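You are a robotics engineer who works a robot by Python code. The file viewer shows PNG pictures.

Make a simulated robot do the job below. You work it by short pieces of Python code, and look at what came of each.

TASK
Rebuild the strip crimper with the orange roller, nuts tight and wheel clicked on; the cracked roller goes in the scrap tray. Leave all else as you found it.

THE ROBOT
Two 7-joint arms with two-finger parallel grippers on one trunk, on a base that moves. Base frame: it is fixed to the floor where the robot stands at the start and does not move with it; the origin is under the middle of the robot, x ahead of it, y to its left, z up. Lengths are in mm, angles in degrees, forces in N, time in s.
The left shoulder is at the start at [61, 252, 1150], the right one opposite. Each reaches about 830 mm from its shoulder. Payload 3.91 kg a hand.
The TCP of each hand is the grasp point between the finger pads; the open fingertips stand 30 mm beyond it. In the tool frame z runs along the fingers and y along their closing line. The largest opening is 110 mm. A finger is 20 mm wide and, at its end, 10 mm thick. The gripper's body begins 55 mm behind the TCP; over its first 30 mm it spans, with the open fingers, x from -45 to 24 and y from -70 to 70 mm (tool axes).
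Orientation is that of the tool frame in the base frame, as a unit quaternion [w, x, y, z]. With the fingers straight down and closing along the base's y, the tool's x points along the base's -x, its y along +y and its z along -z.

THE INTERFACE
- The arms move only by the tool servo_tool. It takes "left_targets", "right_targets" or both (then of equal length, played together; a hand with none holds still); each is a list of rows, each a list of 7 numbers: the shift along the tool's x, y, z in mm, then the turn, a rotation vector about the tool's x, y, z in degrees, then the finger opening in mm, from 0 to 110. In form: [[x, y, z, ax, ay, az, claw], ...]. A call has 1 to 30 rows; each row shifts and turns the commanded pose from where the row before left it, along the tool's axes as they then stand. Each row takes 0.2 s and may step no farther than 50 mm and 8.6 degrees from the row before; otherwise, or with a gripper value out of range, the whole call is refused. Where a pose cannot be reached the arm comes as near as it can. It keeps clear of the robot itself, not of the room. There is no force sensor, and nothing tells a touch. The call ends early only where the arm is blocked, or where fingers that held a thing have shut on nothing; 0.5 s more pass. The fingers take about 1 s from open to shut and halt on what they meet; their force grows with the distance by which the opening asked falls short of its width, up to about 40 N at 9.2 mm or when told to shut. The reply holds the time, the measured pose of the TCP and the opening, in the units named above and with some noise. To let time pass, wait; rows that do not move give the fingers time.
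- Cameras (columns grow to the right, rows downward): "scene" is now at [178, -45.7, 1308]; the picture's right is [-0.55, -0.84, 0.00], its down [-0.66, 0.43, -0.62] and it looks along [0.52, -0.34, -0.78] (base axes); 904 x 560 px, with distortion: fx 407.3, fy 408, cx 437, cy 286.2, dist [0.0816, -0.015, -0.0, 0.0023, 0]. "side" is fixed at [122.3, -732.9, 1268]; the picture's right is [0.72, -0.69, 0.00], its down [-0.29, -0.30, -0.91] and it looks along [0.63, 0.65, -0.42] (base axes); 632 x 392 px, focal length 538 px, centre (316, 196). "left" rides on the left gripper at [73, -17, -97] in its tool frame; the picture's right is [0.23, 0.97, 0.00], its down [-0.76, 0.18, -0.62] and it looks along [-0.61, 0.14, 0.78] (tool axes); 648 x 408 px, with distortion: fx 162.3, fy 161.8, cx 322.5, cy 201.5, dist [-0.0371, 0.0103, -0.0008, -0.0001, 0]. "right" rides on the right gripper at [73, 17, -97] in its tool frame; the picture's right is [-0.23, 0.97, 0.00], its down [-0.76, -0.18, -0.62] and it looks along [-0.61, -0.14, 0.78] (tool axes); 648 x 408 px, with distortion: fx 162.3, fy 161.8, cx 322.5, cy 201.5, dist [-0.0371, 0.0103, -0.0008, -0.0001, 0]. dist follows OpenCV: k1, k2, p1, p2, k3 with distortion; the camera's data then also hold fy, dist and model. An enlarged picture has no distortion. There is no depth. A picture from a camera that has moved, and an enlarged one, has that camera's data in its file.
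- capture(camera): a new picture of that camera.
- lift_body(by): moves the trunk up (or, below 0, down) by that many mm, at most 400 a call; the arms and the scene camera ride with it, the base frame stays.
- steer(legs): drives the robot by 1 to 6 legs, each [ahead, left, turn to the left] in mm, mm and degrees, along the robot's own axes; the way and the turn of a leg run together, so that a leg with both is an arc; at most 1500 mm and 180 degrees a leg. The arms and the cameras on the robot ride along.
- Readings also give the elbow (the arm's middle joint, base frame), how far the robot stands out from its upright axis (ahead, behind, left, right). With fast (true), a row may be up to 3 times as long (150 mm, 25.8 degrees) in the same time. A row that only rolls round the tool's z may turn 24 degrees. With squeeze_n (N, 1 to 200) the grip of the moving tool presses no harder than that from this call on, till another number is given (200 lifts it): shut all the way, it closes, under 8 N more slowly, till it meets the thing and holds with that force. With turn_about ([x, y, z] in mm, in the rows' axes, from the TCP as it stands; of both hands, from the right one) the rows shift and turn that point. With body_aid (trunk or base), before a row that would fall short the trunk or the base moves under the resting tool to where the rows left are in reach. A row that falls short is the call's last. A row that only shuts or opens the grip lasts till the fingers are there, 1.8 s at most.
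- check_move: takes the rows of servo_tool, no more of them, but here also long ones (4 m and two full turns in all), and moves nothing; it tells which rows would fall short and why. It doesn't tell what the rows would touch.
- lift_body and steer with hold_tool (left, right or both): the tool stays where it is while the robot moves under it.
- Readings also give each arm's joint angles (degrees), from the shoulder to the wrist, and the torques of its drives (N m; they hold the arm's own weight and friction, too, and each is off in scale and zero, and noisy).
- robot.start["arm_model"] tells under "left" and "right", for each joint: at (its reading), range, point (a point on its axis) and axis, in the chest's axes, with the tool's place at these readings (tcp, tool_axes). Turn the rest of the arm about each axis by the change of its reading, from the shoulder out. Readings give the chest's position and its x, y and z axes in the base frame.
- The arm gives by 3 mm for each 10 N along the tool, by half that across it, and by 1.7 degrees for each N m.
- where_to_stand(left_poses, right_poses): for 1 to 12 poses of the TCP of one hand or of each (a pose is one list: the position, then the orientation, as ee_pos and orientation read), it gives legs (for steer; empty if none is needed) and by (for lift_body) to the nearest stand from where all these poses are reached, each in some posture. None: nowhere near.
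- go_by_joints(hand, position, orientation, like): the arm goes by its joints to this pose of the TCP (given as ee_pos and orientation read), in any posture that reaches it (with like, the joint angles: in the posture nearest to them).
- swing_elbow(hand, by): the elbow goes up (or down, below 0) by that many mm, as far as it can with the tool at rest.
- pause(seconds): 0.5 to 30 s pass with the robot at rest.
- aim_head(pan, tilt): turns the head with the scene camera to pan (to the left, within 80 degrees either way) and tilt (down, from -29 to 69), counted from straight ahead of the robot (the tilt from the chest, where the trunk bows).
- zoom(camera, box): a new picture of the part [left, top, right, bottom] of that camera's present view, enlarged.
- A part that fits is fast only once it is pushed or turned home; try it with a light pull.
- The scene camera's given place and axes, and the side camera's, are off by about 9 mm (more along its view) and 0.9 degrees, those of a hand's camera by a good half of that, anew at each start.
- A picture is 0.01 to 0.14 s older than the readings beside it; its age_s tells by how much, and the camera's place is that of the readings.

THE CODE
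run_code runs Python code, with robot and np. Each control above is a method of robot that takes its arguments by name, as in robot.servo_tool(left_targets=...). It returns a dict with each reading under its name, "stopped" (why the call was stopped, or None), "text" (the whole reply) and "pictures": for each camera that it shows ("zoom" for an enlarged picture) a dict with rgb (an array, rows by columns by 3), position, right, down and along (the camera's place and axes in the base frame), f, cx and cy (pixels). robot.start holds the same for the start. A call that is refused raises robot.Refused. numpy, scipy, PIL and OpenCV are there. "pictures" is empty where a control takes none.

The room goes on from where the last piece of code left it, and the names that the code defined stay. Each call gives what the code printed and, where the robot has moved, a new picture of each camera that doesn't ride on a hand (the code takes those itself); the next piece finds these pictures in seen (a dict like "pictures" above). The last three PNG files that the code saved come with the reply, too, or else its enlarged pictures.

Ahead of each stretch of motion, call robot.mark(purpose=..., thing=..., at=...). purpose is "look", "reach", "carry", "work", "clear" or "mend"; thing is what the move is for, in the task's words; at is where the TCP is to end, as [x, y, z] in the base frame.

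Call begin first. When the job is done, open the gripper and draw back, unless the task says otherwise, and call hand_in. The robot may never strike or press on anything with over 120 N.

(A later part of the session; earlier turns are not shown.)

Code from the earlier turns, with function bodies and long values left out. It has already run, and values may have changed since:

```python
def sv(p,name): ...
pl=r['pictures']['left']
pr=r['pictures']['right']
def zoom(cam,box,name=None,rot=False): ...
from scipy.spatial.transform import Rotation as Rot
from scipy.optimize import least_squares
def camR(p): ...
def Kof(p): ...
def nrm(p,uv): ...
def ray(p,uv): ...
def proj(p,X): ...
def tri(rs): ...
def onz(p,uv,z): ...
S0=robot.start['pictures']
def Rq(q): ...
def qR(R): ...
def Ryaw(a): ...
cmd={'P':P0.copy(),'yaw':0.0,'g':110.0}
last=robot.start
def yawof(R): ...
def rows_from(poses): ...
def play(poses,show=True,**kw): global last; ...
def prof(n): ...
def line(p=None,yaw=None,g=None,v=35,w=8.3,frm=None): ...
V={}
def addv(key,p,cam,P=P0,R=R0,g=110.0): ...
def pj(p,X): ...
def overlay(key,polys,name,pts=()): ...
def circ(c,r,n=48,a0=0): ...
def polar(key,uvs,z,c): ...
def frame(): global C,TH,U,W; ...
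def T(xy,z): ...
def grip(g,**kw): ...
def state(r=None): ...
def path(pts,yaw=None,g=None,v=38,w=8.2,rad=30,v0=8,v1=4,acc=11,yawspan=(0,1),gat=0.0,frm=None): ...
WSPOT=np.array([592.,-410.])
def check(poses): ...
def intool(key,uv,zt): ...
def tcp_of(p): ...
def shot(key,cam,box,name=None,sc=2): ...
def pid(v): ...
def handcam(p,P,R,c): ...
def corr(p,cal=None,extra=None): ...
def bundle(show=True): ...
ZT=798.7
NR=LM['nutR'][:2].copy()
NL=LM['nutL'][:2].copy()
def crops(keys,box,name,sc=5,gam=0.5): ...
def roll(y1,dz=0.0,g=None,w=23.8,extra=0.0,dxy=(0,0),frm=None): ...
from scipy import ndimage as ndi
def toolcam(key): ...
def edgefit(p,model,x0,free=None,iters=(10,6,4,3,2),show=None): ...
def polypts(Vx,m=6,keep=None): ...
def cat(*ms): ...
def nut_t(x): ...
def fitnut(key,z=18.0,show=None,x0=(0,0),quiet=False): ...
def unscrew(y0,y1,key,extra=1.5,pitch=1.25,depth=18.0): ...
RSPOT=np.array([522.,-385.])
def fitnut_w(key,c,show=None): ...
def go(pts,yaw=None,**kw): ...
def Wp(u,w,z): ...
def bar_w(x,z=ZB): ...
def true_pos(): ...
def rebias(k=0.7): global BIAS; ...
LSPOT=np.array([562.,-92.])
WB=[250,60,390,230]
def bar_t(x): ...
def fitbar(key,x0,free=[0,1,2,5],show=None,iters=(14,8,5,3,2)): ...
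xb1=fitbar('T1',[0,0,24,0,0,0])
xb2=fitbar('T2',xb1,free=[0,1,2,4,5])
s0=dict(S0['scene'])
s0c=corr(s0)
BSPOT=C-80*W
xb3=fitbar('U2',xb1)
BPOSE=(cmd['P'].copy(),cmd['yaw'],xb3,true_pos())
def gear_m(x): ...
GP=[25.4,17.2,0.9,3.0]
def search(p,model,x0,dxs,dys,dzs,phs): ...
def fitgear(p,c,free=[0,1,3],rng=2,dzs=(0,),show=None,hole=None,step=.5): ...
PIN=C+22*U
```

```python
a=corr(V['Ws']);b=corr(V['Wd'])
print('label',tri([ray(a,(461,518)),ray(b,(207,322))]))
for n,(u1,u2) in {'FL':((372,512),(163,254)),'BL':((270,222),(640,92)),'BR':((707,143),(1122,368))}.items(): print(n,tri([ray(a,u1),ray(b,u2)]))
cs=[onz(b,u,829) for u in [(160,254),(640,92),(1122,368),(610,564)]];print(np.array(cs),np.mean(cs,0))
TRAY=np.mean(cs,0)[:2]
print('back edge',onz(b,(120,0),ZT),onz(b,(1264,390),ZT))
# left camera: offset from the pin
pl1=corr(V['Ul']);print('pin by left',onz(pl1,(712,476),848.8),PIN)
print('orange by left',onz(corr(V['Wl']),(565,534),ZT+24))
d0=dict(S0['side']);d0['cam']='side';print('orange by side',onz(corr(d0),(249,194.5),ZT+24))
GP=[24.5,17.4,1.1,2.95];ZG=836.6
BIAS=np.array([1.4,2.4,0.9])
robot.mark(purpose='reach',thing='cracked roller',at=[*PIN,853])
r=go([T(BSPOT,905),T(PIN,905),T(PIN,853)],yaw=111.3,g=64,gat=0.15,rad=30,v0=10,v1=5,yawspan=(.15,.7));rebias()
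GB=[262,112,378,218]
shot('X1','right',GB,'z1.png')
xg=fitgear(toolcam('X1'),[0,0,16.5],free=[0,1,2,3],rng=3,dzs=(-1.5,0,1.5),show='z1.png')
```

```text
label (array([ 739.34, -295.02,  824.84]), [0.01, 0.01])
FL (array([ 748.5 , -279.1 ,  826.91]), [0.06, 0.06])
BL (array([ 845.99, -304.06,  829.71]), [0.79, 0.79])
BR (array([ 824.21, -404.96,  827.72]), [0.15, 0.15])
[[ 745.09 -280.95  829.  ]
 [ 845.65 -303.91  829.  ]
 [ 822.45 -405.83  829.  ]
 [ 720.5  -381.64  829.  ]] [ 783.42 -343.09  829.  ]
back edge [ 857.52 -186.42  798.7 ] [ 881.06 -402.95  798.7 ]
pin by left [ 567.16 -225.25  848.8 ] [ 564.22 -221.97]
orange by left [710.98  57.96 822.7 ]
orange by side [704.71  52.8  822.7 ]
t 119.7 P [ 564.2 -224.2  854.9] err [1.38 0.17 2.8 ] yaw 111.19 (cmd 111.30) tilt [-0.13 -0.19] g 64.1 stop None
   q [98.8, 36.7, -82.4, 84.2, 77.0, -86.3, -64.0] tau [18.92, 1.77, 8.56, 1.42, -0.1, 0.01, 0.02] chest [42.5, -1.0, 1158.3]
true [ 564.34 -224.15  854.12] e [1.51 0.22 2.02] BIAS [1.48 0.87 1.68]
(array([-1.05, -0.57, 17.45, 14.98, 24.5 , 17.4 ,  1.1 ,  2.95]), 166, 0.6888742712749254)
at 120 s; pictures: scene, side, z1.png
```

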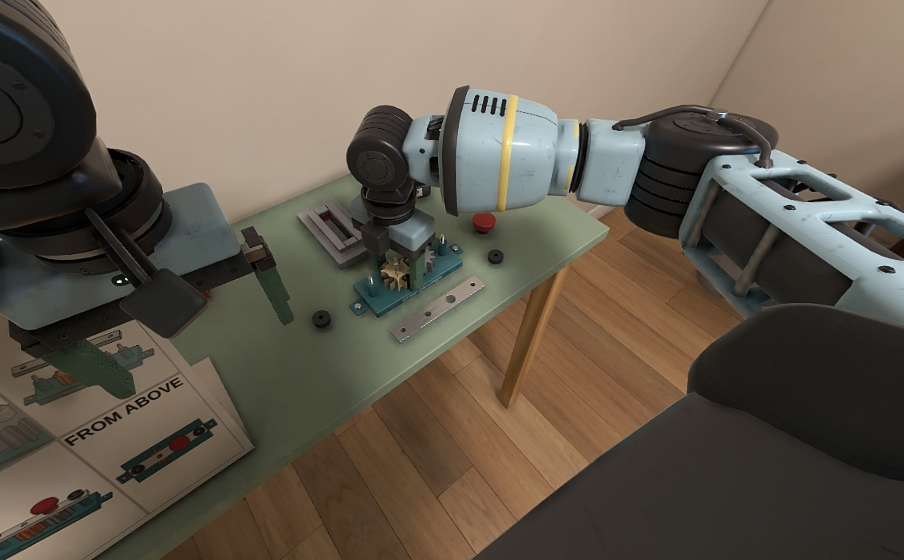

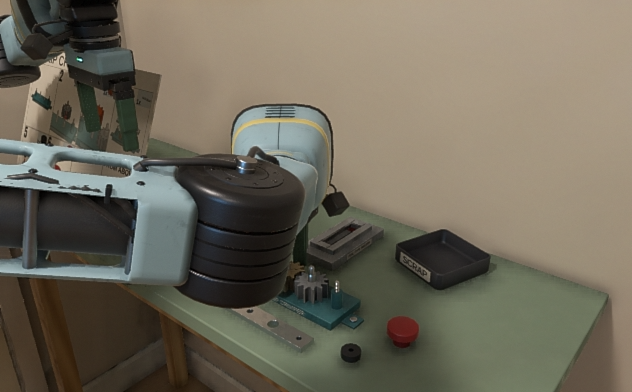

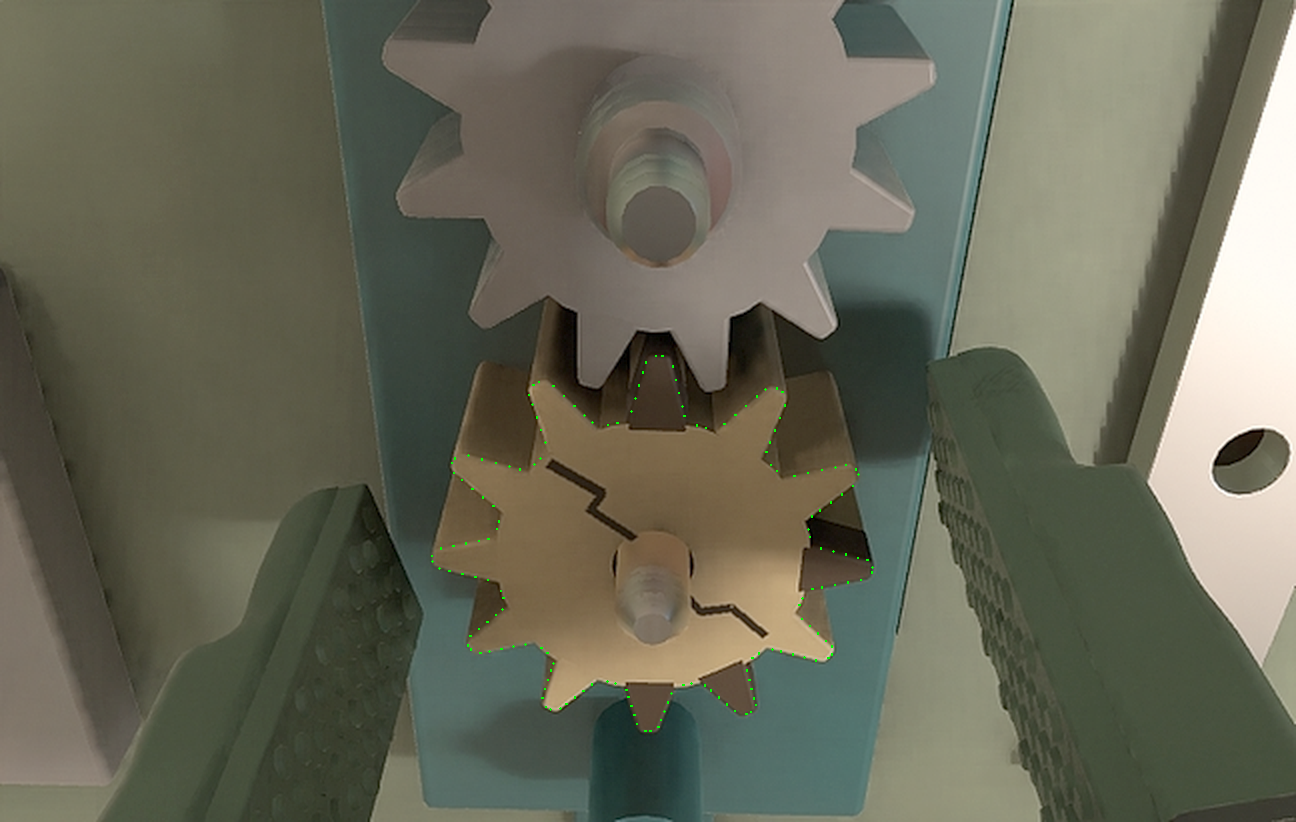

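```python
p=toolcam('X1')
def two(x):
    a=np.radians(x[9]);return cat(gear_m(x[:8]),gear_m(np.r_[x[0]+44*np.cos(a),x[1]+44*np.sin(a),x[2],x[8],x[4:8]]))
o=edgefit(p,two,[*xg,0,15],iters=(8,5,3,2,2));print(o)
pp=cmd['P']+Ryaw(cmd['yaw'])@[-1.0,-0.7,1.0]
r=play([(pp,111.3,64),(pp,111.3,0)])
shot('X2','right',GB,'z1.png')
robot.mark(purpose='carry',thing='cracked roller',at=[*TRAY,842])
r=go([cmd['P']+[0,0,58]],v0=4,acc=4,v1=12,v=16);rebias()
shot('X3','right',GB,'z2.png')
shot('Xs','scene',[340,205,490,325],'z3.png',sc=1.5)
check([(T(TRAY,920),50,0),(T(TRAY,842),50,0),(T(TRAY,920),50,60),(T([700,-100],920),70,60),(T([706,55],920),80,60),(T([706,55],838),80,60)])
```

```text
(array([-0.08, -0.3 , 15.93, 14.93, 24.15, 17.12,  1.06,  2.86,  0.02, 14.12]), 274, 0.512027515848695)
t 120.8 P [ 563.8 -222.2  852.1] err [0.69 0.98 1.  ] yaw 111.19 (cmd 111.30) tilt [-0.13 -0.19] g 46.4 stop None
   q [98.6, 36.4, -82.4, 83.9, 76.8, -86.2, -64.1] tau [19.07, 1.3, 8.32, 1.65, -0.06, -0.08, -0.03] chest [42.5, -0.9, 1158.3]
t 122.4 P [ 566.5 -220.5  910.1] err [3.39 2.68 1.  ] yaw 111.19 (cmd 111.30) tilt [-0.13 -0.19] g 46.4 stop None
   q [104.1, 37.0, -81.1, 86.0, 80.8, -91.4, -63.0] tau [19.66, 0.17, 8.49, 0.56, -0.02, -0.09, -0.05] chest [42.6, -0.9, 1158.2]
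true [ 566.32 -220.38  909.67] e [3.21 2.81 0.57] BIAS [2.69 2.23 0.91]
right hand would fall short: row 1, 2, 3, 4, 5, 6 (row 1: the arm is stretched; short by 97.0 mm and 24.0 degrees; no clear posture reaches the last pose from here; it does with the base 71.0 mm ahead and 71.0 to the left and the trunk moved by -150.0; with body_aid the robot looks for a place from which the rows are in reach)
at 122 s; pictures: scene, side, z1.png, z2.png, z3.png
```

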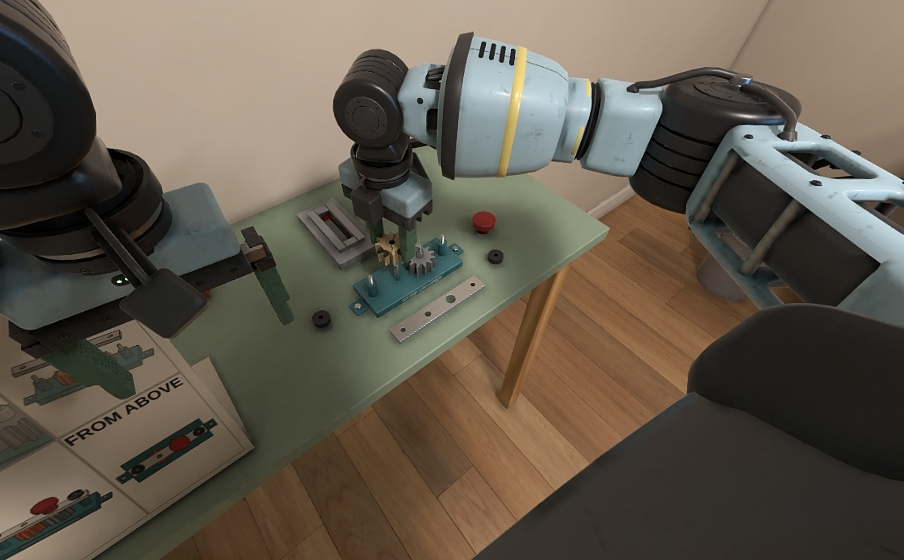

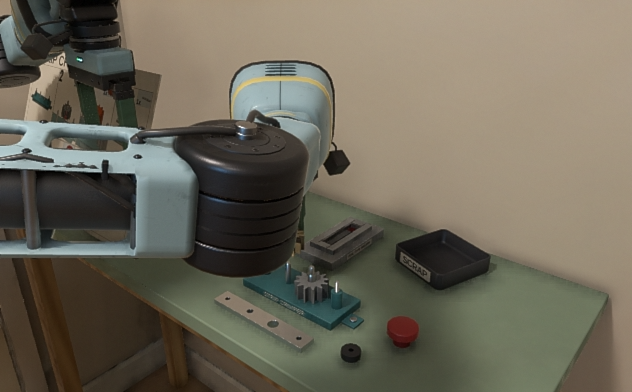

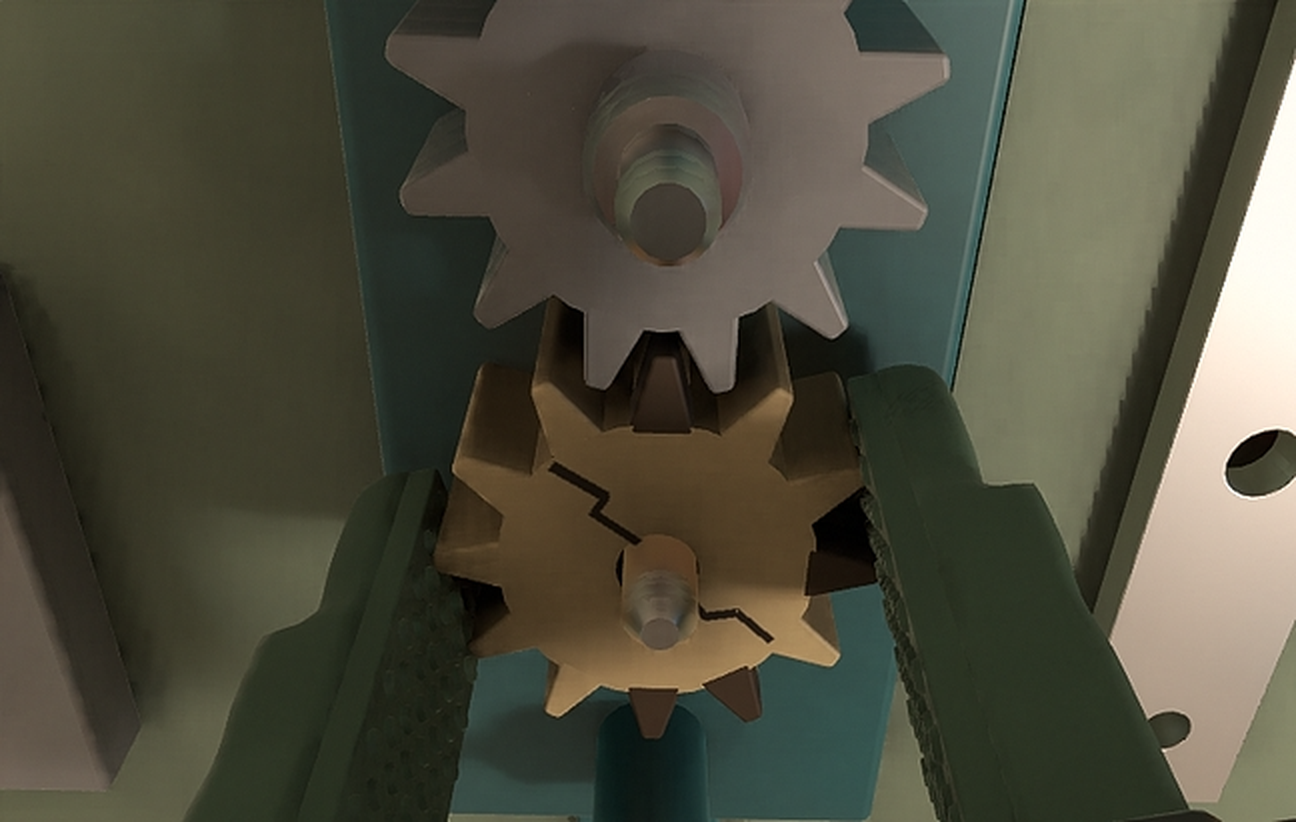

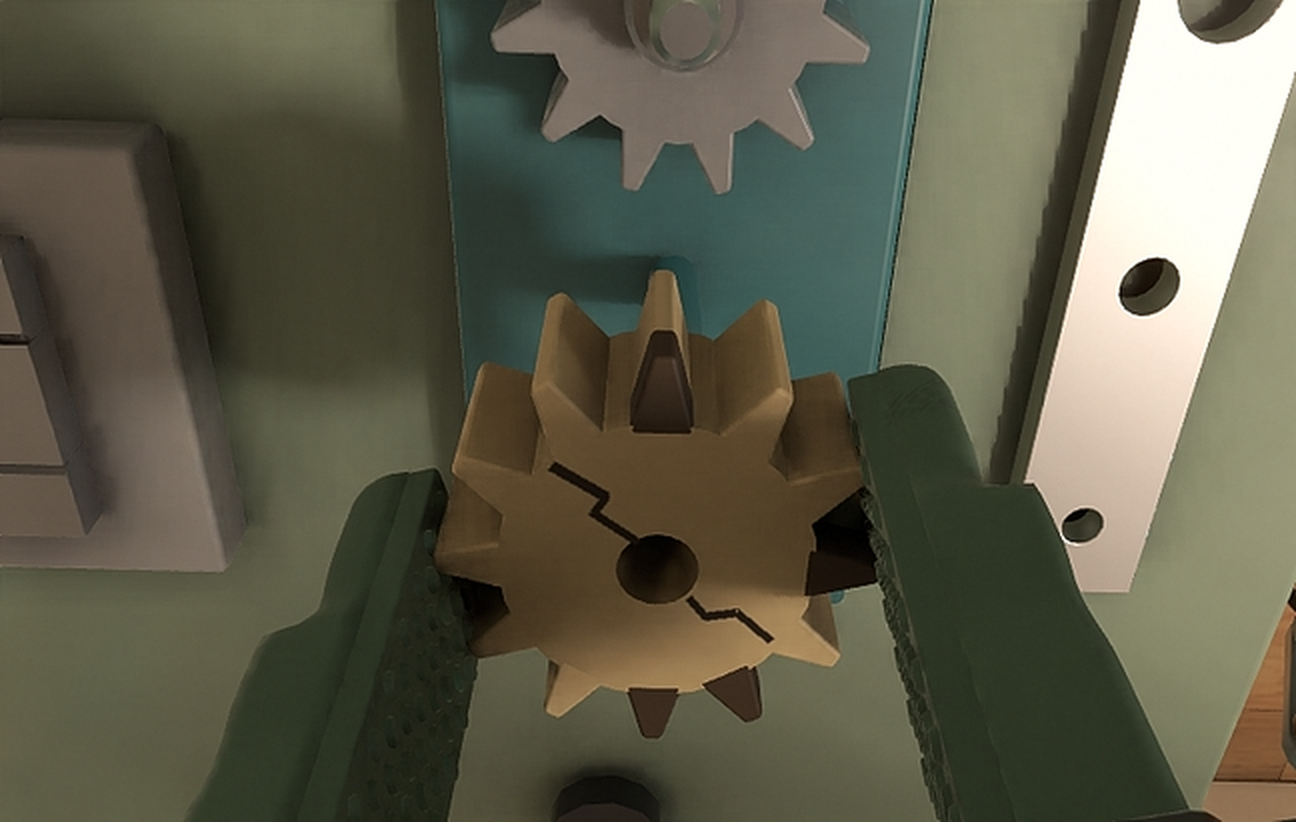

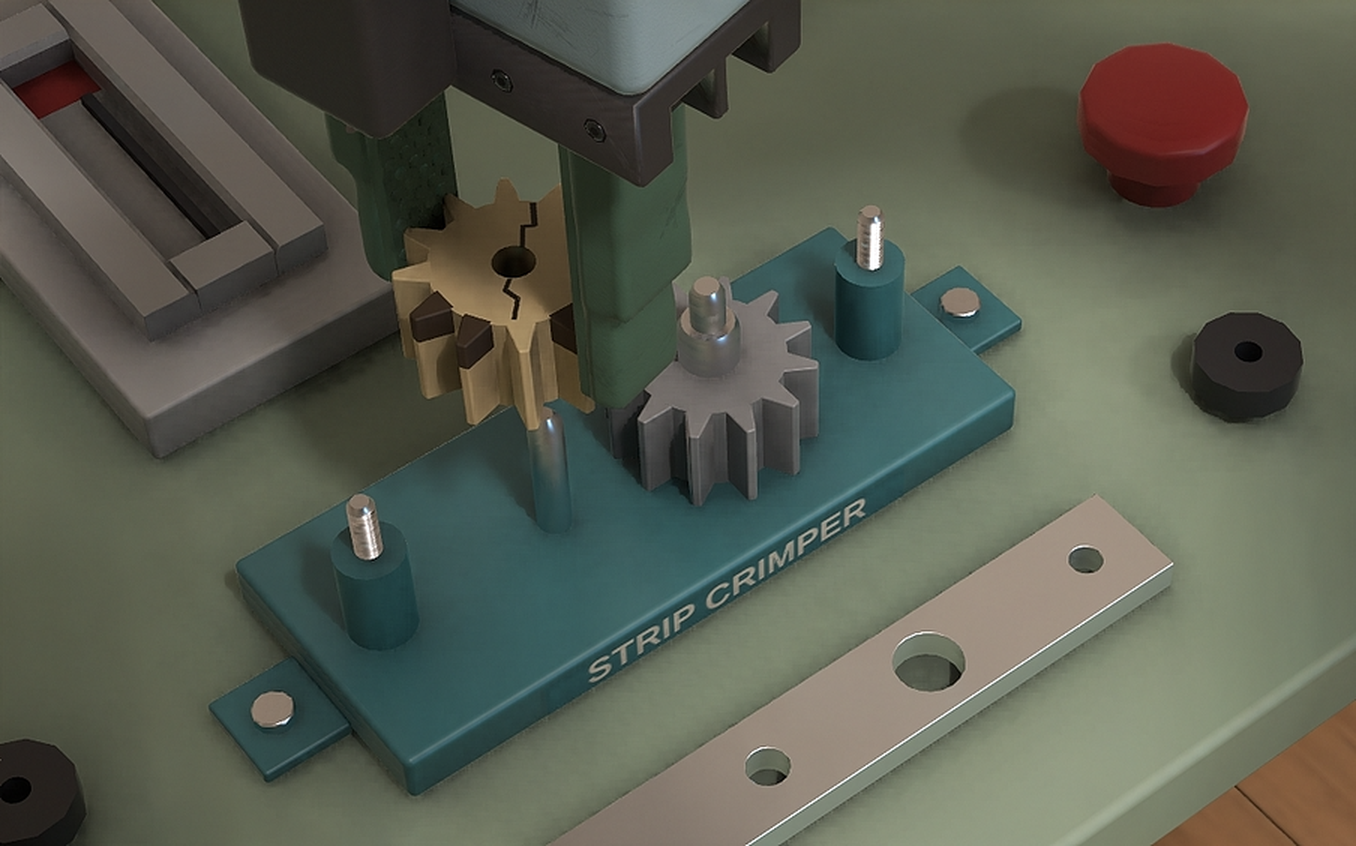

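```python
shot('Yd','side',[0,20,260,260],'z1.png')
plc=dict(pl);plc['cam']='left';plc=corr(plc)
print('board foot FR',onz(s0c,(254,449),ZT),onz(plc,(341,129.5),ZT),'FL',onz(plc,(529,153),ZT),'foot back',onz(s0c,(209,357),ZT))
print('left wall floor',[onz(plc,u,0) for u in [(425,95),(462,2)]])
# right edge of board: plane through left cam and the edge, cut by the side ray to the top corner
o,d1=ray(plc,(345,131));_,d2=ray(plc,(341,238));n=np.cross(d1,d2)
o2,d3=ray(corr(d0),(160,75));print('top corner',o2+d3*((o-o2)@n)/(d3@n))
P_=[[*TRAY,842,*qR(Ryaw(50))],[*TRAY,915,*qR(Ryaw(50))],[706,55,838,*qR(Ryaw(90))],[706,55,915,*qR(Ryaw(90))],[*PIN,852,*qR(Ryaw(111))],[*BSPOT,830,*qR(Ryaw(96))]]
print(robot.where_to_stand(right_poses=[[float(v) for v in q] for q in P_])['text'])
print(last['text'])
```

```text
board foot FR [436.16  46.81 798.7 ] [436.35  47.65 798.7 ] FL [384.2  471.46 798.7 ] foot back [591.52  61.45 798.7 ]
left wall floor [array([309.01, 610.09,   0.  ]), array([-46.  , 555.44,   0.  ])]
top corner [ 543.44   51.19 1083.45]
legs: [[225.0, 150.0, 0.0], [0.0, 0.0, 15.0]]
by: 0.0
time_s: 122.4
left_ee_pos: [432.2, 10.5, 1042.5]
left_orientation: [0.0, 0.0, 1.0, 0.0]
left_gripper_width: 109.9
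left_joint angles: [105.4, 10.7, -64.2, 101.7, 84.4, -115.2, 87.5]
left_joint torques: [16.73, -2.18, 8.17, -0.34, 0.09, 0.04, -0.12]
left_elbow: [388.8, 289.0, 1102.2]
right_ee_pos: [566.5, -220.5, 910.1]
right_orientation: [0.002, 0.825, -0.565, 0.0]
right_gripper_width: 46.4
right_joint angles: [104.1, 37.0, -81.1, 86.0, 80.8, -91.4, -63.0]
right_joint torques: [19.66, 0.17, 8.49, 0.56, -0.02, -0.09, -0.05]
right_elbow: [335.7, -432.2, 1098.8]
right joints allow a turn about the tool's z of: [240.0, -110.0]
trunk travel left (down, up): [-413.0, 102.0]
robot x, y, heading: [-0.5, -0.0, -0.0]
stands out: [627.0, 286.0, 350.0, 502.0]
chest position: [42.6, -0.9, 1158.2]
chest axes: [[0.9023, 0.0, -0.4312], [0.0, 1.0, 0.0], [0.4312, 0.0, 0.9023]]
head pan, tilt: [-33.2, 51.6]
at 122 s; pictures: scene, side, z1.png
```

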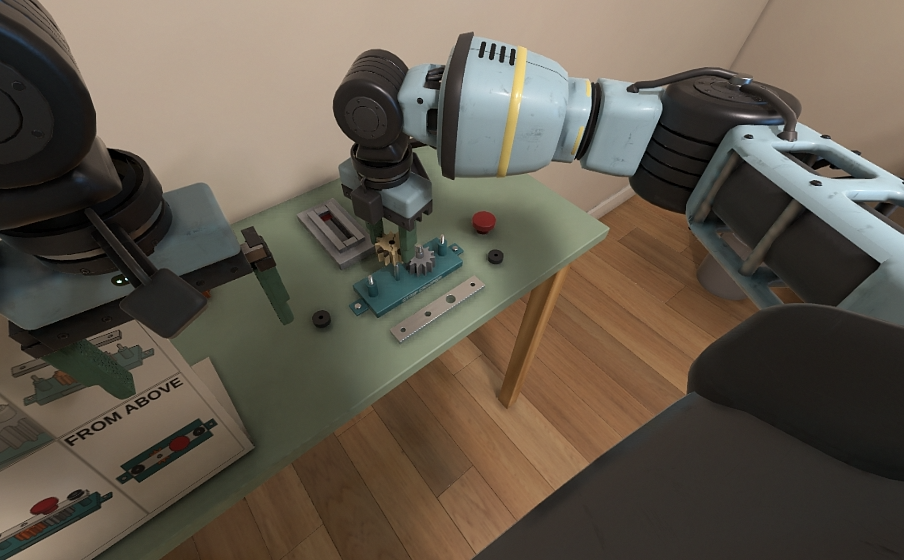

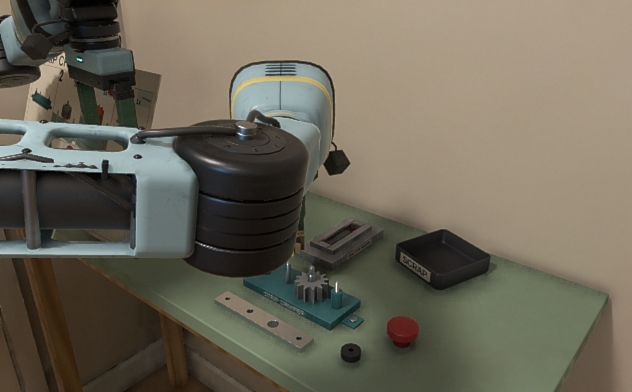

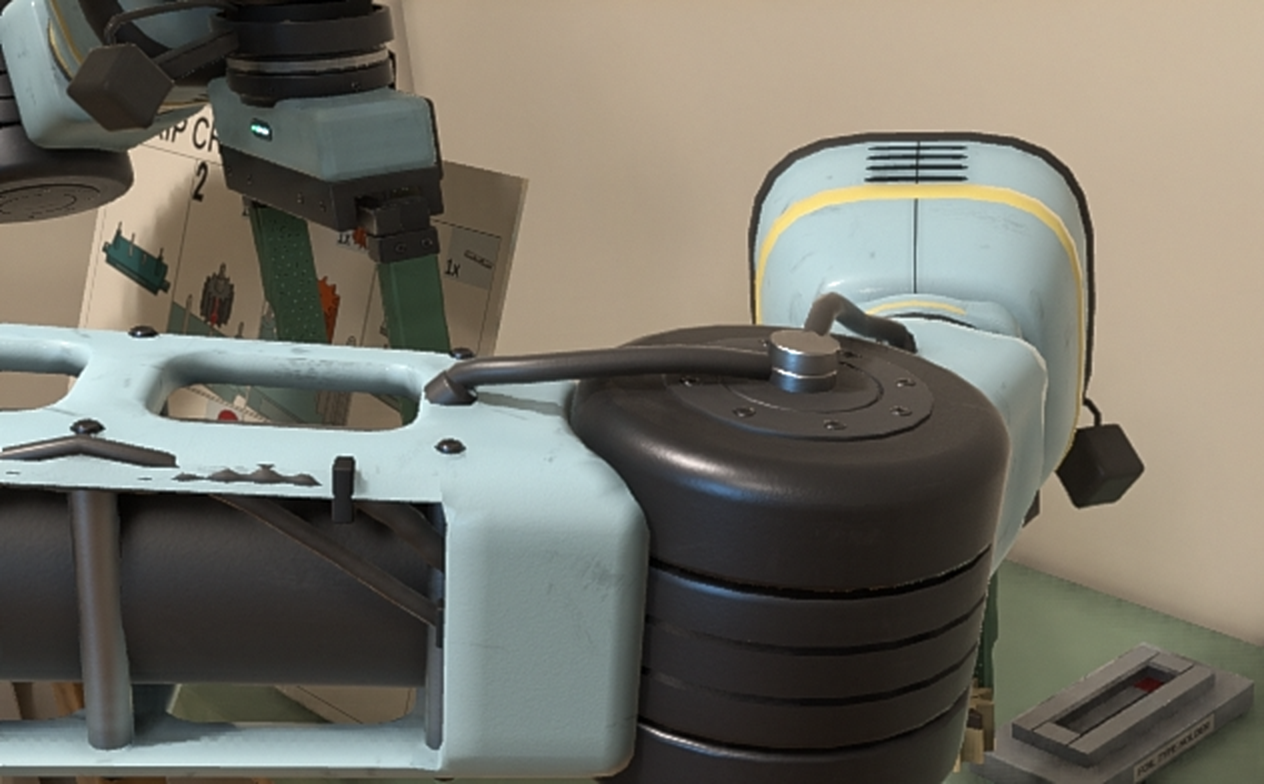

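```python
for x_ in(640,660,675,690):
    print(x_,robot.check_move(right_targets=rows_from([(T([x_,-252],915),60,0),(T([x_,-252],840),60,0)]))['text'][:150])
AM=robot.start['arm_model']['right']
def fk(q):
    R=np.eye(3);t=np.zeros(3);pts=[]
    for j in range(7):
        p=R@np.array(AM['point'][j])+t;a=R@np.array(AM['axis'][j]);pts.append(p)
        Rj=Rot.from_rotvec(a/np.linalg.norm(a)*(q[j]-AM['at'][j]),degrees=True).as_matrix()
        R=Rj@R;t=Rj@(t-p)+p
    return R@np.array(AM['tcp'])+t,R@np.array(AM['tool_axes']).T,np.array(pts)
CP=np.array(last['chest position']);CR=np.array(last['chest axes']).T
P,R,pts=fk(last['right_joint angles']);print(CP+CR@P,(pts@CR.T+CP)[[1,3,5]])
def ik(Pw,yaw,base,q0,elz=None):
    Rb=Rot.from_euler('z',base[2],degrees=True).as_matrix();cp=Rb@CP+[base[0],base[1],0];cr=Rb@CR
    def res(q):
        P,R,pts=fk(q);el=cp+cr@pts[3]
        return np.r_[cp+cr@P-Pw,5*Rot.from_matrix(cr@R@Ryaw(yaw).T).as_rotvec(degrees=True),.02*(el[2]-1085)]
    lo,hi=np.array(AM['range']).T;s=least_squares(res,np.clip(q0,lo+1,hi-1),bounds=(lo,hi));pts=fk(s.x)[2]@cr.T+cp
    return s.x,np.abs(s.fun[:6]).max(),pts[[1,3,5]]
for base in[(25,-62,30),(45,-70,30)]:
  print('base',base)
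  for n,(Pw,y) in {'here':([*PIN,910],111),'tray':([*TRAY,842],50),'orange':([706,55,838],90),'orangeUp':([706,55,915],90),'bar':([*BSPOT,830],96),'barUp':([*BSPOT,905],96),'NL':([*NL,880],50),'NR':([*NR,880],50),'RS':([*RSPOT,830],150),'LS':([*LSPOT,830],150),'WS':([*WSPOT,836],97)}.items():
    q,e,pts=ik(np.array(Pw),y,base,last['right_joint angles']);print(n,q.round(0),round(e,1),pts.round(0).tolist())
prc=dict(pr);print('chair legs',onz(prc,(125,108),0),onz(prc,(60,143),0),'bin',onz(prc,(160,168),0),'table leg',onz(prc,(290,135),0))
```

```text
640 every row is in reach
660 every row is in reach
675 every row is in reach
690 every row is in reach
[ 566.15 -220.49  909.86] [[  60.65 -252.9  1149.58]
 [ 339.57 -429.56 1097.83]
 [ 566.55 -220.24 1099.92]]
base (25, -62, 30)
here [ 56.  77. -33. 122.  79. -94. -43.] 0.0 [[204.0, -251.0, 1150.0], [422.0, -496.0, 1085.0], [564.0, -222.0, 1100.0]]
tray [ 91.  63. -71.  54.  83. -81. -31.] 0.0 [[204.0, -251.0, 1150.0], [488.0, -415.0, 1085.0], [783.0, -343.0, 1032.0]]
orange [104.  24. -90.  53.  84. -80. -31.] 0.0 [[204.0, -251.0, 1150.0], [526.0, -189.0, 1085.0], [706.0, 55.0, 1028.0]]
orangeUp [102.  25. -69.  58.  71. -96. -30.] 0.0 [[204.0, -251.0, 1150.0], [527.0, -196.0, 1085.0], [706.0, 55.0, 1105.0]]
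bar [  3.  80.  -0. 133.  67. -80. -23.] 0.0 [[204.0, -251.0, 1150.0], [373.0, -532.0, 1085.0], [487.0, -252.0, 1020.0]]
barUp [ 163.   97. -147.  138.   79.  -88.  -23.] 0.0 [[204.0, -251.0, 1150.0], [371.0, -538.0, 1113.0], [487.0, -252.0, 1095.0]]
NL [ 78.  73. -62. 120.  77. -88.  25.] 0.0 [[204.0, -251.0, 1150.0], [452.0, -465.0, 1085.0], [559.0, -176.0, 1070.0]]
NR [ 162.   98. -147.  118.   80.  -83.    4.] 0.0 [[204.0, -251.0, 1150.0], [369.0, -539.0, 1112.0], [574.0, -311.0, 1070.0]]
RS [ 141.  113. -132.  121.   72.  -80. -107.] 0.0 [[204.0, -251.0, 1150.0], [283.0, -569.0, 1085.0], [522.0, -385.0, 1020.0]]
LS [ 97.  58. -89. 111.  75. -79. -66.] 0.0 [[204.0, -251.0, 1150.0], [502.0, -388.0, 1085.0], [562.0, -92.0, 1020.0]]
WS [ 153.  107. -139.  105.   77.  -80.  -63.] 0.0 [[204.0, -251.0, 1150.0], [326.0, -555.0, 1085.0], [592.0, -410.0, 1026.0]]
base (45, -70, 30)
here [ 55.  77. -33. 126.  79. -94. -39.] 0.0 [[224.0, -259.0, 1150.0], [441.0, -505.0, 1085.0], [564.0, -222.0, 1100.0]]
tray [ 87.  67. -69.  63.  83. -81. -25.] 0.0 [[224.0, -259.0, 1150.0], [496.0, -442.0, 1085.0], [783.0, -343.0, 1032.0]]
orange [104.  25. -90.  59.  84. -80. -26.] 0.0 [[224.0, -259.0, 1150.0], [547.0, -204.0, 1085.0], [706.0, 55.0, 1028.0]]
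orangeUp [102.  26. -71.  63.  73. -95. -25.] 0.0 [[224.0, -259.0, 1150.0], [548.0, -210.0, 1085.0], [706.0, 55.0, 1105.0]]
bar [  4.  80.  -3. 137.  65. -80. -19.] 0.0 [[224.0, -259.0, 1150.0], [394.0, -539.0, 1085.0], [487.0, -252.0, 1020.0]]
barUp [ 162.   97. -147.  141.   79.  -87.  -18.] 0.0 [[224.0, -259.0, 1150.0], [392.0, -545.0, 1115.0], [487.0, -252.0, 1095.0]]
NL [ 79.  72. -63. 124.  76. -89.  29.] 0.0 [[224.0, -259.0, 1150.0], [473.0, -472.0, 1085.0], [559.0, -176.0, 1070.0]]
NR [ 163.  100. -147.  122.   78.  -85.    6.] 0.0 [[224.0, -259.0, 1150.0], [380.0, -550.0, 1102.0], [574.0, -311.0, 1070.0]]
RS [ 139.  115. -131.  125.   71.  -80. -104.] 0.0 [[224.0, -259.0, 1150.0], [291.0, -580.0, 1085.0], [522.0, -385.0, 1020.0]]
LS [ 97.  58. -91. 114.  74. -79. -62.] 0.0 [[224.0, -259.0, 1150.0], [524.0, -391.0, 1085.0], [562.0, -92.0, 1020.0]]
WS [ 149.  108. -136.  110.   76.  -80.  -60.] 0.0 [[224.0, -259.0, 1150.0], [333.0, -568.0, 1085.0], [592.0, -410.0, 1026.0]]
chair legs [  120.92 -1437.82     0.  ] [  192.42 -2045.33     0.  ] bin [  486.18 -1562.79     0.  ] table leg [ 490.79 -552.53    0.  ]
at 122 s; pictures: scene, side
```

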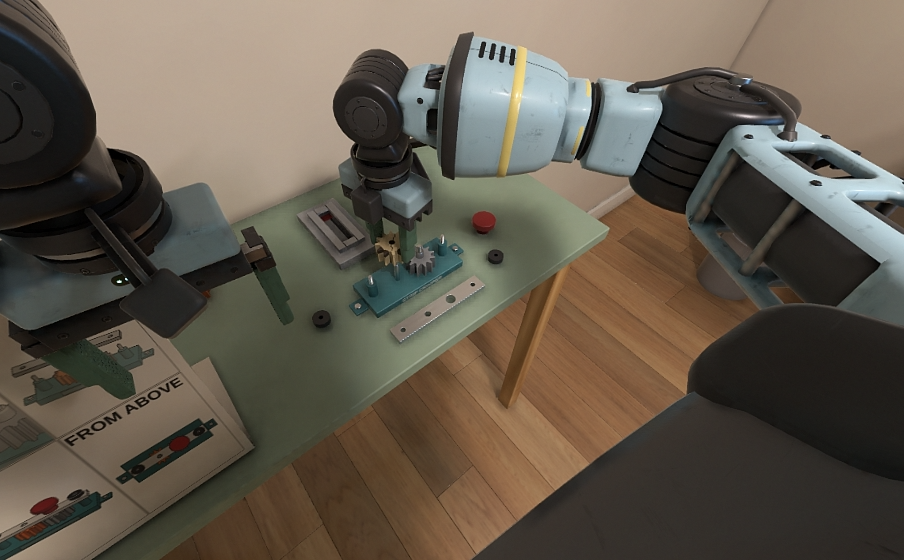

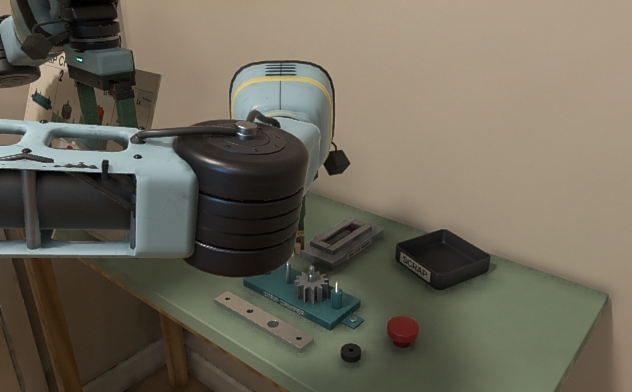

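```python
robot.mark(purpose='carry',thing='cracked roller',at=[*TRAY,842])
r=robot.steer(legs=[[19,-50,24]],hold_tool='right');last=r;print(r['text']);state()
rebias(1.0)
check([(T(TRAY,905),50,0),(T(TRAY,842),50,0),(T(TRAY,905),50,60),(T([720,-100],905),70,60),(T([706,55],905),90,60),(T([706,55],838),90,60)])
```

```text
time_s: 126.6
left_ee_pos: [416.8, 143.8, 1042.0]
left_orientation: [0.0, -0.21, 0.978, 0.0]
left_gripper_width: 109.9
left_joint angles: [105.4, 10.7, -64.2, 101.7, 84.4, -115.2, 87.5]
left_joint torques: [16.64, -2.55, 7.85, -0.54, 0.05, 0.05, -0.17]
left_elbow: [267.2, 376.1, 1105.7]
right_ee_pos: [566.8, -217.7, 910.5]
right_orientation: [-0.001, 0.827, -0.563, 0.001]
right_gripper_width: 46.4
right_joint angles: [97.7, 74.6, -78.7, 117.7, 83.0, -86.9, -44.5]
right_joint torques: [11.05, 3.19, 8.54, 0.28, -0.05, -0.07, -0.03]
right_elbow: [417.7, -489.6, 1118.5]
trunk travel left (down, up): [-412.0, 102.0]
robot x, y, heading: [28.1, -41.7, 23.9]
stands out: [484.0, 286.0, 351.0, 635.0]
chest position: [66.3, -25.1, 1157.9]
chest axes: [[0.8232, 0.3691, -0.4313], [-0.4092, 0.9125, 0.0], [0.3935, 0.1765, 0.9022]]
head pan, tilt: [-33.2, 51.6]
t 126.6 P [ 566.8 -217.7  910.5] err [3.69 5.48 1.4 ] yaw 111.51 (cmd 111.30) tilt [0.16 0.03] g 46.4 stop None
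   q [97.7, 74.6, -78.7, 117.7, 83.0, -86.9, -44.5] tau [11.05, 3.19, 8.54, 0.28, -0.05, -0.07, -0.03] chest [66.3, -25.1, 1157.9]
true [ 566.19 -217.72  909.53] e [3.08 5.46 0.43] BIAS [3.08 5.46 0.43]
every row is in reach
at 127 s; pictures: scene, side
```

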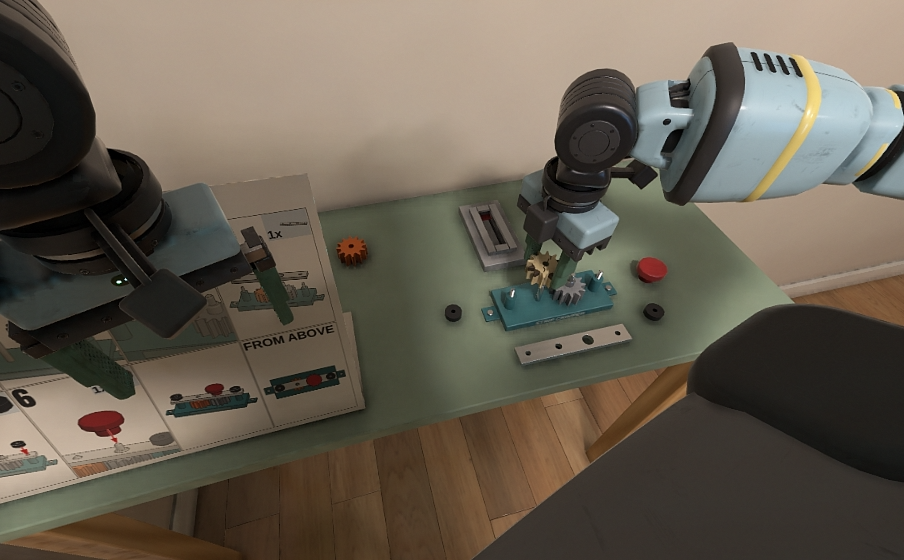

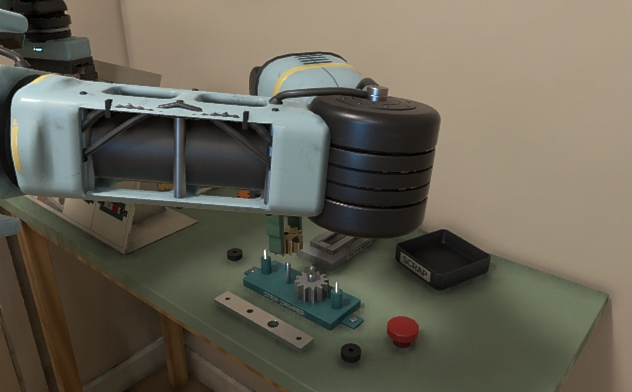

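```python
GP=[24.15,17.12,1.06,2.86];ZG=837.5
shot('Y1','right',[250,60,390,200]);fitgear(corr(V['Y1']),[*(C-22*U),ZG],rng=4)
shot('Ys','scene',[290,205,420,300],'z3.png',sc=1.3);go_=fitgear(corr(V['Ys']),[706,55,ZT+24.5],rng=6,show='z3.png')
r=go([T(TRAY,908),T(TRAY,878)],yaw=55,rad=40,v0=12,v1=8);rebias()
shot('Y2','right',[220,80,420,240],'z1.png')
shot('Yd','side',[360,170,530,300],'z2.png')
```

```text
(array([ 569.15, -266.56,  837.5 ,   20.95,   24.15,   17.12,    1.06,    2.86]), 163, 0.4995371902962735)
(array([705.3 ,  55.18, 823.2 ,   5.01,  24.15,  17.12,   1.06,   2.86]), 164, 0.4949902637423859)
t 128.9 P [ 785.7 -340.3  877.6] err [5.36 8.24 0.03] yaw 55.18 (cmd 55.00) tilt [ 0.15 -0.05] g 46.4 stop None
   q [100.0, 55.0, -76.2, 47.4, 82.8, -84.6, -39.4] tau [17.05, 4.64, 6.24, 0.79, -0.05, 0.02, -0.03] chest [66.3, -25.2, 1158.1]
true [ 785.23 -341.22  877.53] e [ 4.89  7.32 -0.04] BIAS [4.35 6.76 0.1 ]
at 129 s; pictures: scene, side, z3.png, z1.png, z2.png
```

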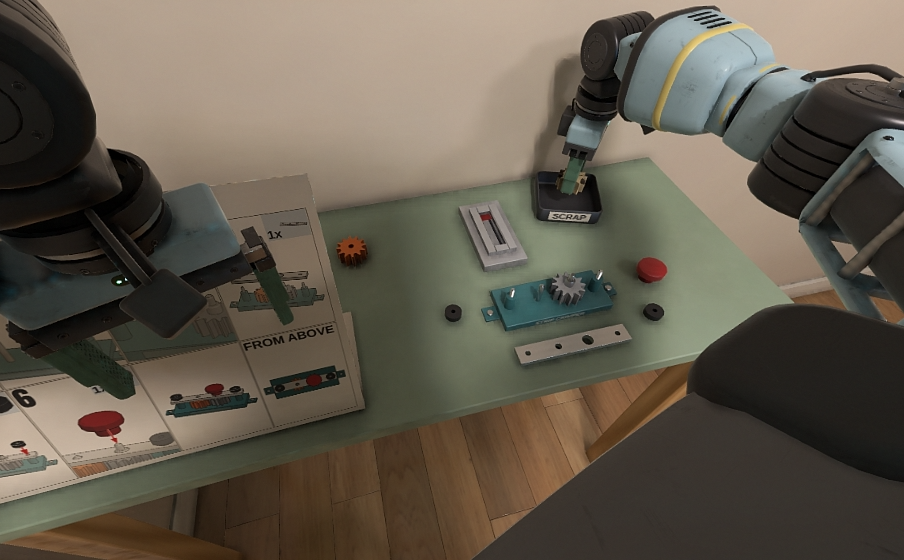

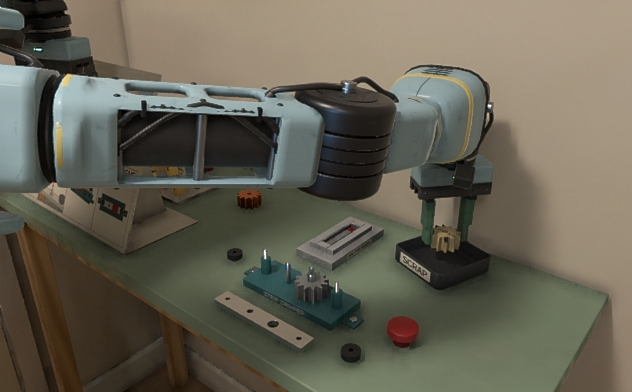

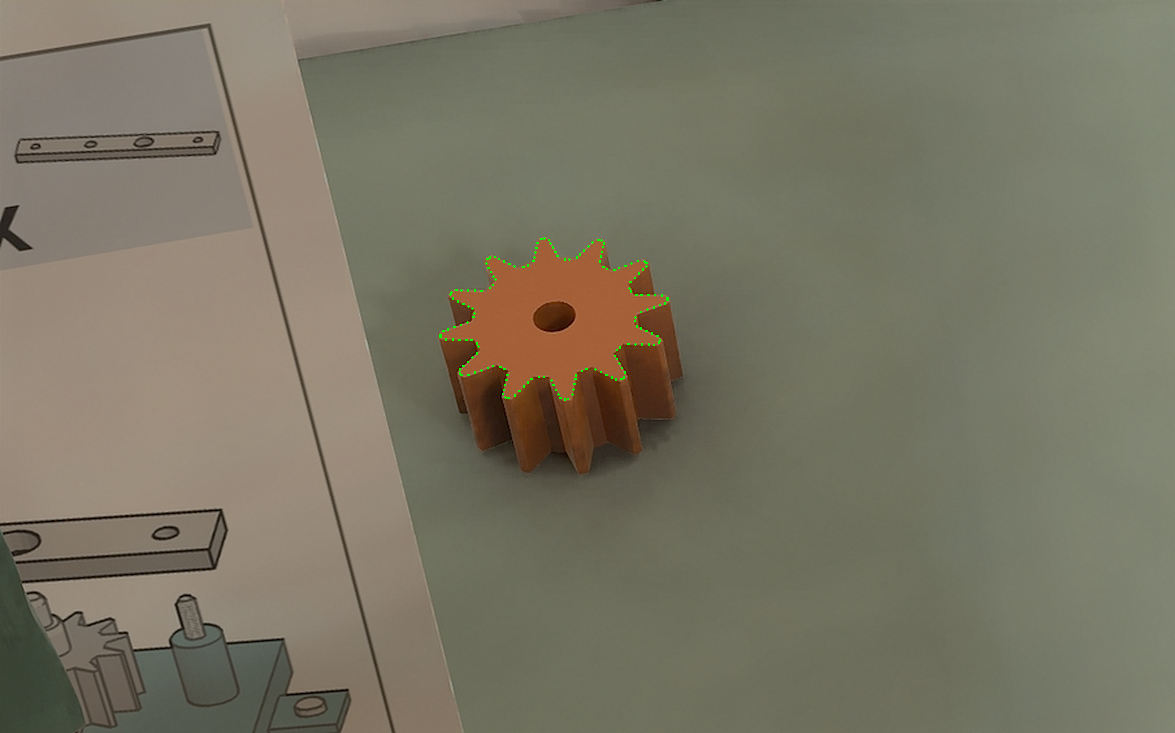

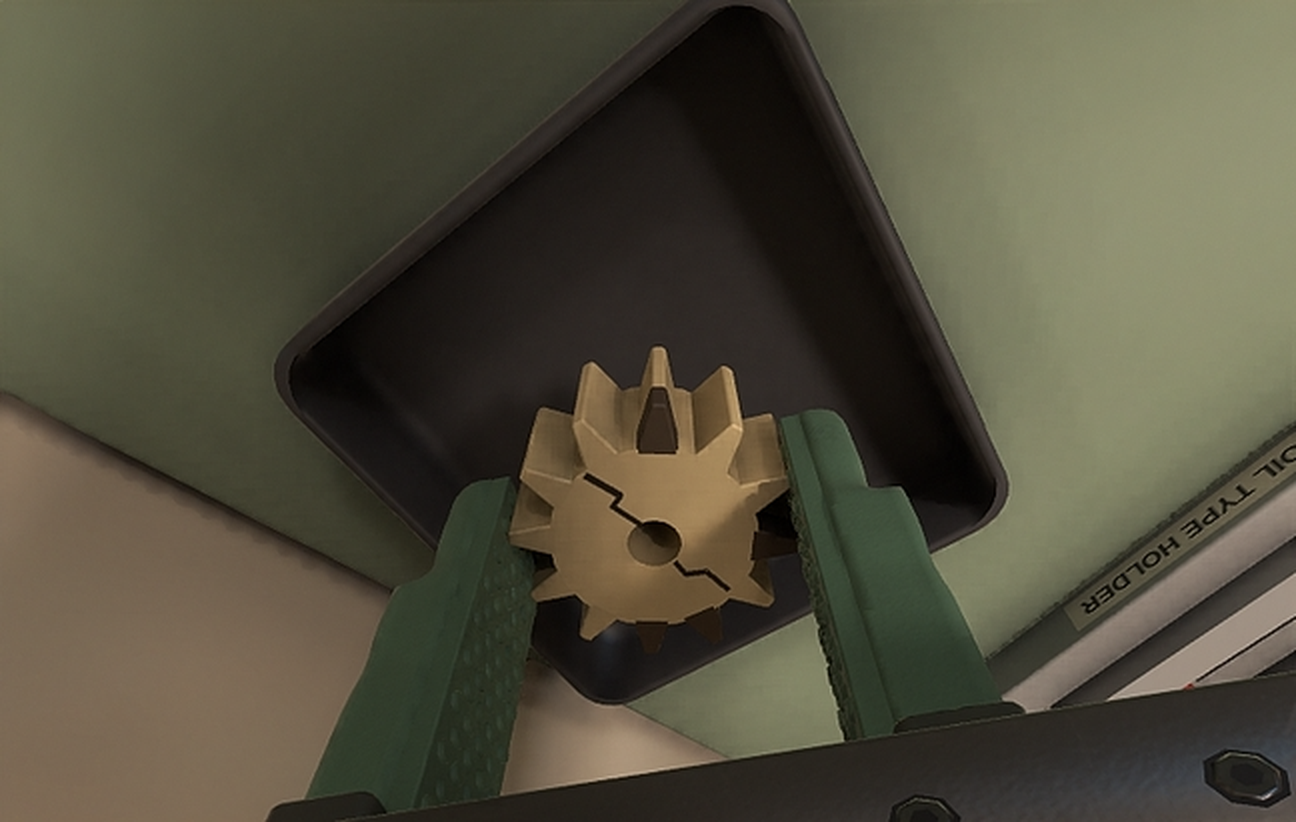

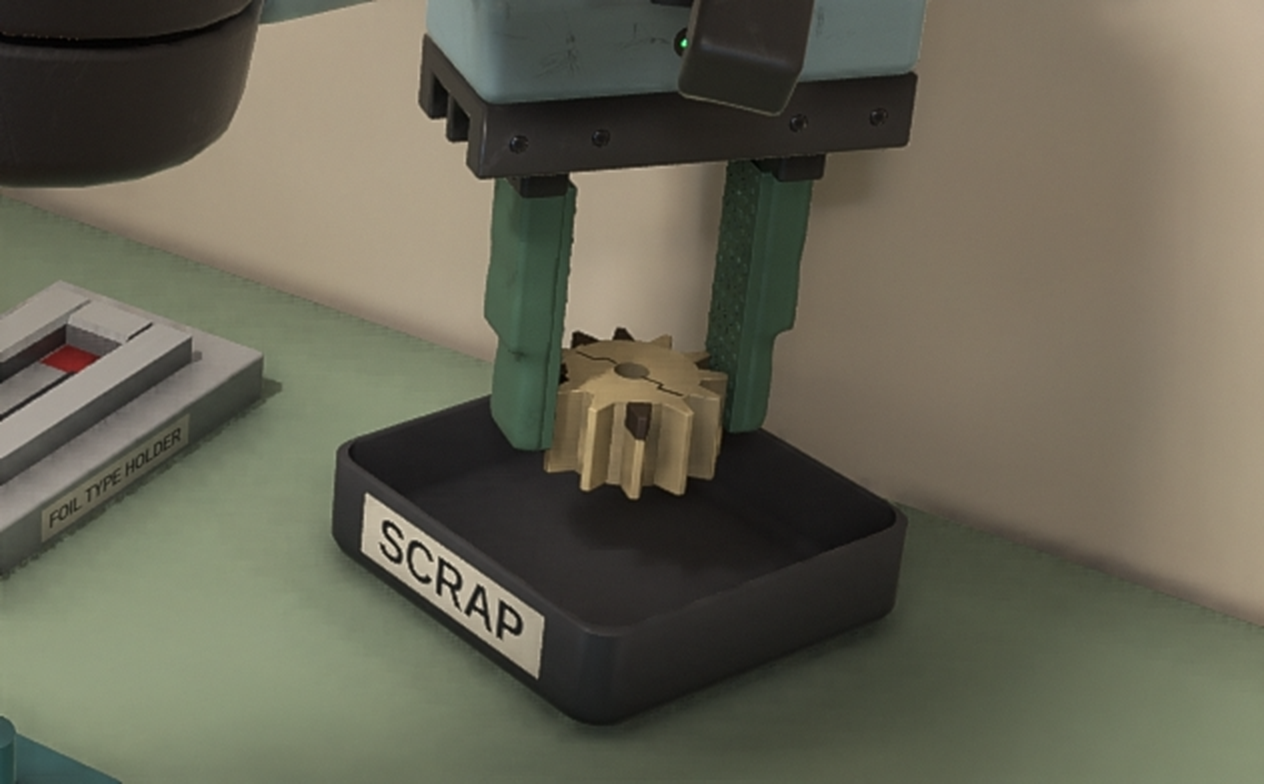

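```python
p=corr(V['Y2']);cs=np.array([onz(p,u,829) for u in [(277,372),(1006,497),(610,702),(750,-8)]]);print(cs,cs.mean(0))
assert np.linalg.norm(cs.mean(0)[:2]-TRAY)<5
cmd['P']=cmd['P']+BIAS;BIAS=np.zeros(3);cmd['yaw']+=0.25
r=go([T(TRAY,842)],v0=10,v1=3,acc=6)
shot('Z1','right',GB)
robot.mark(purpose='clear',thing='cracked roller',at=[*TRAY,890])
r=grip(56)
shot('Z2','right',GB)
for k in('Z1','Z2'): fitgear(toolcam(k),[0,0,15],free=[0,1,2,3],rng=2,dzs=(-1.5,0,1.5))
OR=go_[:2]
robot.mark(purpose='reach',thing='orange roller',at=[*OR,838])
r=go([T(TRAY,900),T(OR,900),T(OR,870)],yaw=110,g=68,gat=.15,rad=35,v0=10,v1=8,v=45,yawspan=(.15,.85));rebias()
shot('Z3','right',[250,90,390,220],'z1.png')
xo=fitgear(toolcam('Z3'),[0,0,46],free=[0,1,2,3],rng=5,dzs=(-2,0,2),show='z1.png')
```

```text
[[ 820.22 -404.01  829.  ]
 [ 744.7  -279.53  829.  ]
 [ 845.16 -302.93  829.  ]
 [ 722.44 -378.55  829.  ]] [ 783.13 -341.25  829.  ]
t 130.1 P [ 783.6 -344.4  844.2] err [ 0.18 -1.31  2.2 ] yaw 55.28 (cmd 55.25) tilt [ 0.15 -0.05] g 46.4 stop None
   q [96.3, 53.7, -75.7, 44.9, 82.9, -80.9, -40.7] tau [16.53, 4.56, 6.18, 0.46, 0.04, 0.02, -0.04] chest [66.1, -25.3, 1158.1]
t 130.6 P [ 783.7 -344.4  844.2] err [ 0.28 -1.31  2.2 ] yaw 55.28 (cmd 55.25) tilt [ 0.15 -0.05] g 55.4 stop None
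   q [96.3, 53.7, -75.7, 44.9, 82.9, -80.9, -40.8] tau [16.81, 4.6, 5.75, 0.32, 0.02, -0.08, 0.01] chest [66.1, -25.3, 1158.1]
(array([ 0.82,  0.35, 13.56, 15.  , 24.15, 17.12,  1.06,  2.86]), 155, 0.6538462947679586)
(array([ 0.56,  0.25, 14.36, 15.01, 24.15, 17.12,  1.06,  2.86]), 165, 0.47917721991596895)
t 133.8 P [703.8  54.2 871.4] err [-1.5  -0.98  1.4 ] yaw 109.79 (cmd 110.00) tilt [ 0.09 -0.07] g 67.4 stop None
   q [103.5, 17.7, -81.3, 50.3, 77.9, -86.5, -53.4] tau [22.21, -0.17, 6.42, 1.29, -0.02, 0.06, -0.02] chest [66.1, -25.2, 1158.0]
true [703.27  53.99 871.06] e [-2.03 -1.2   1.06] BIAS [-1.42 -0.84  0.74]
(array([ 1.2 , -2.47, 46.06, 14.71, 24.15, 17.12,  1.06,  2.86]), 163, 0.2944625625027003)
at 134 s; pictures: scene, side, z1.png
```

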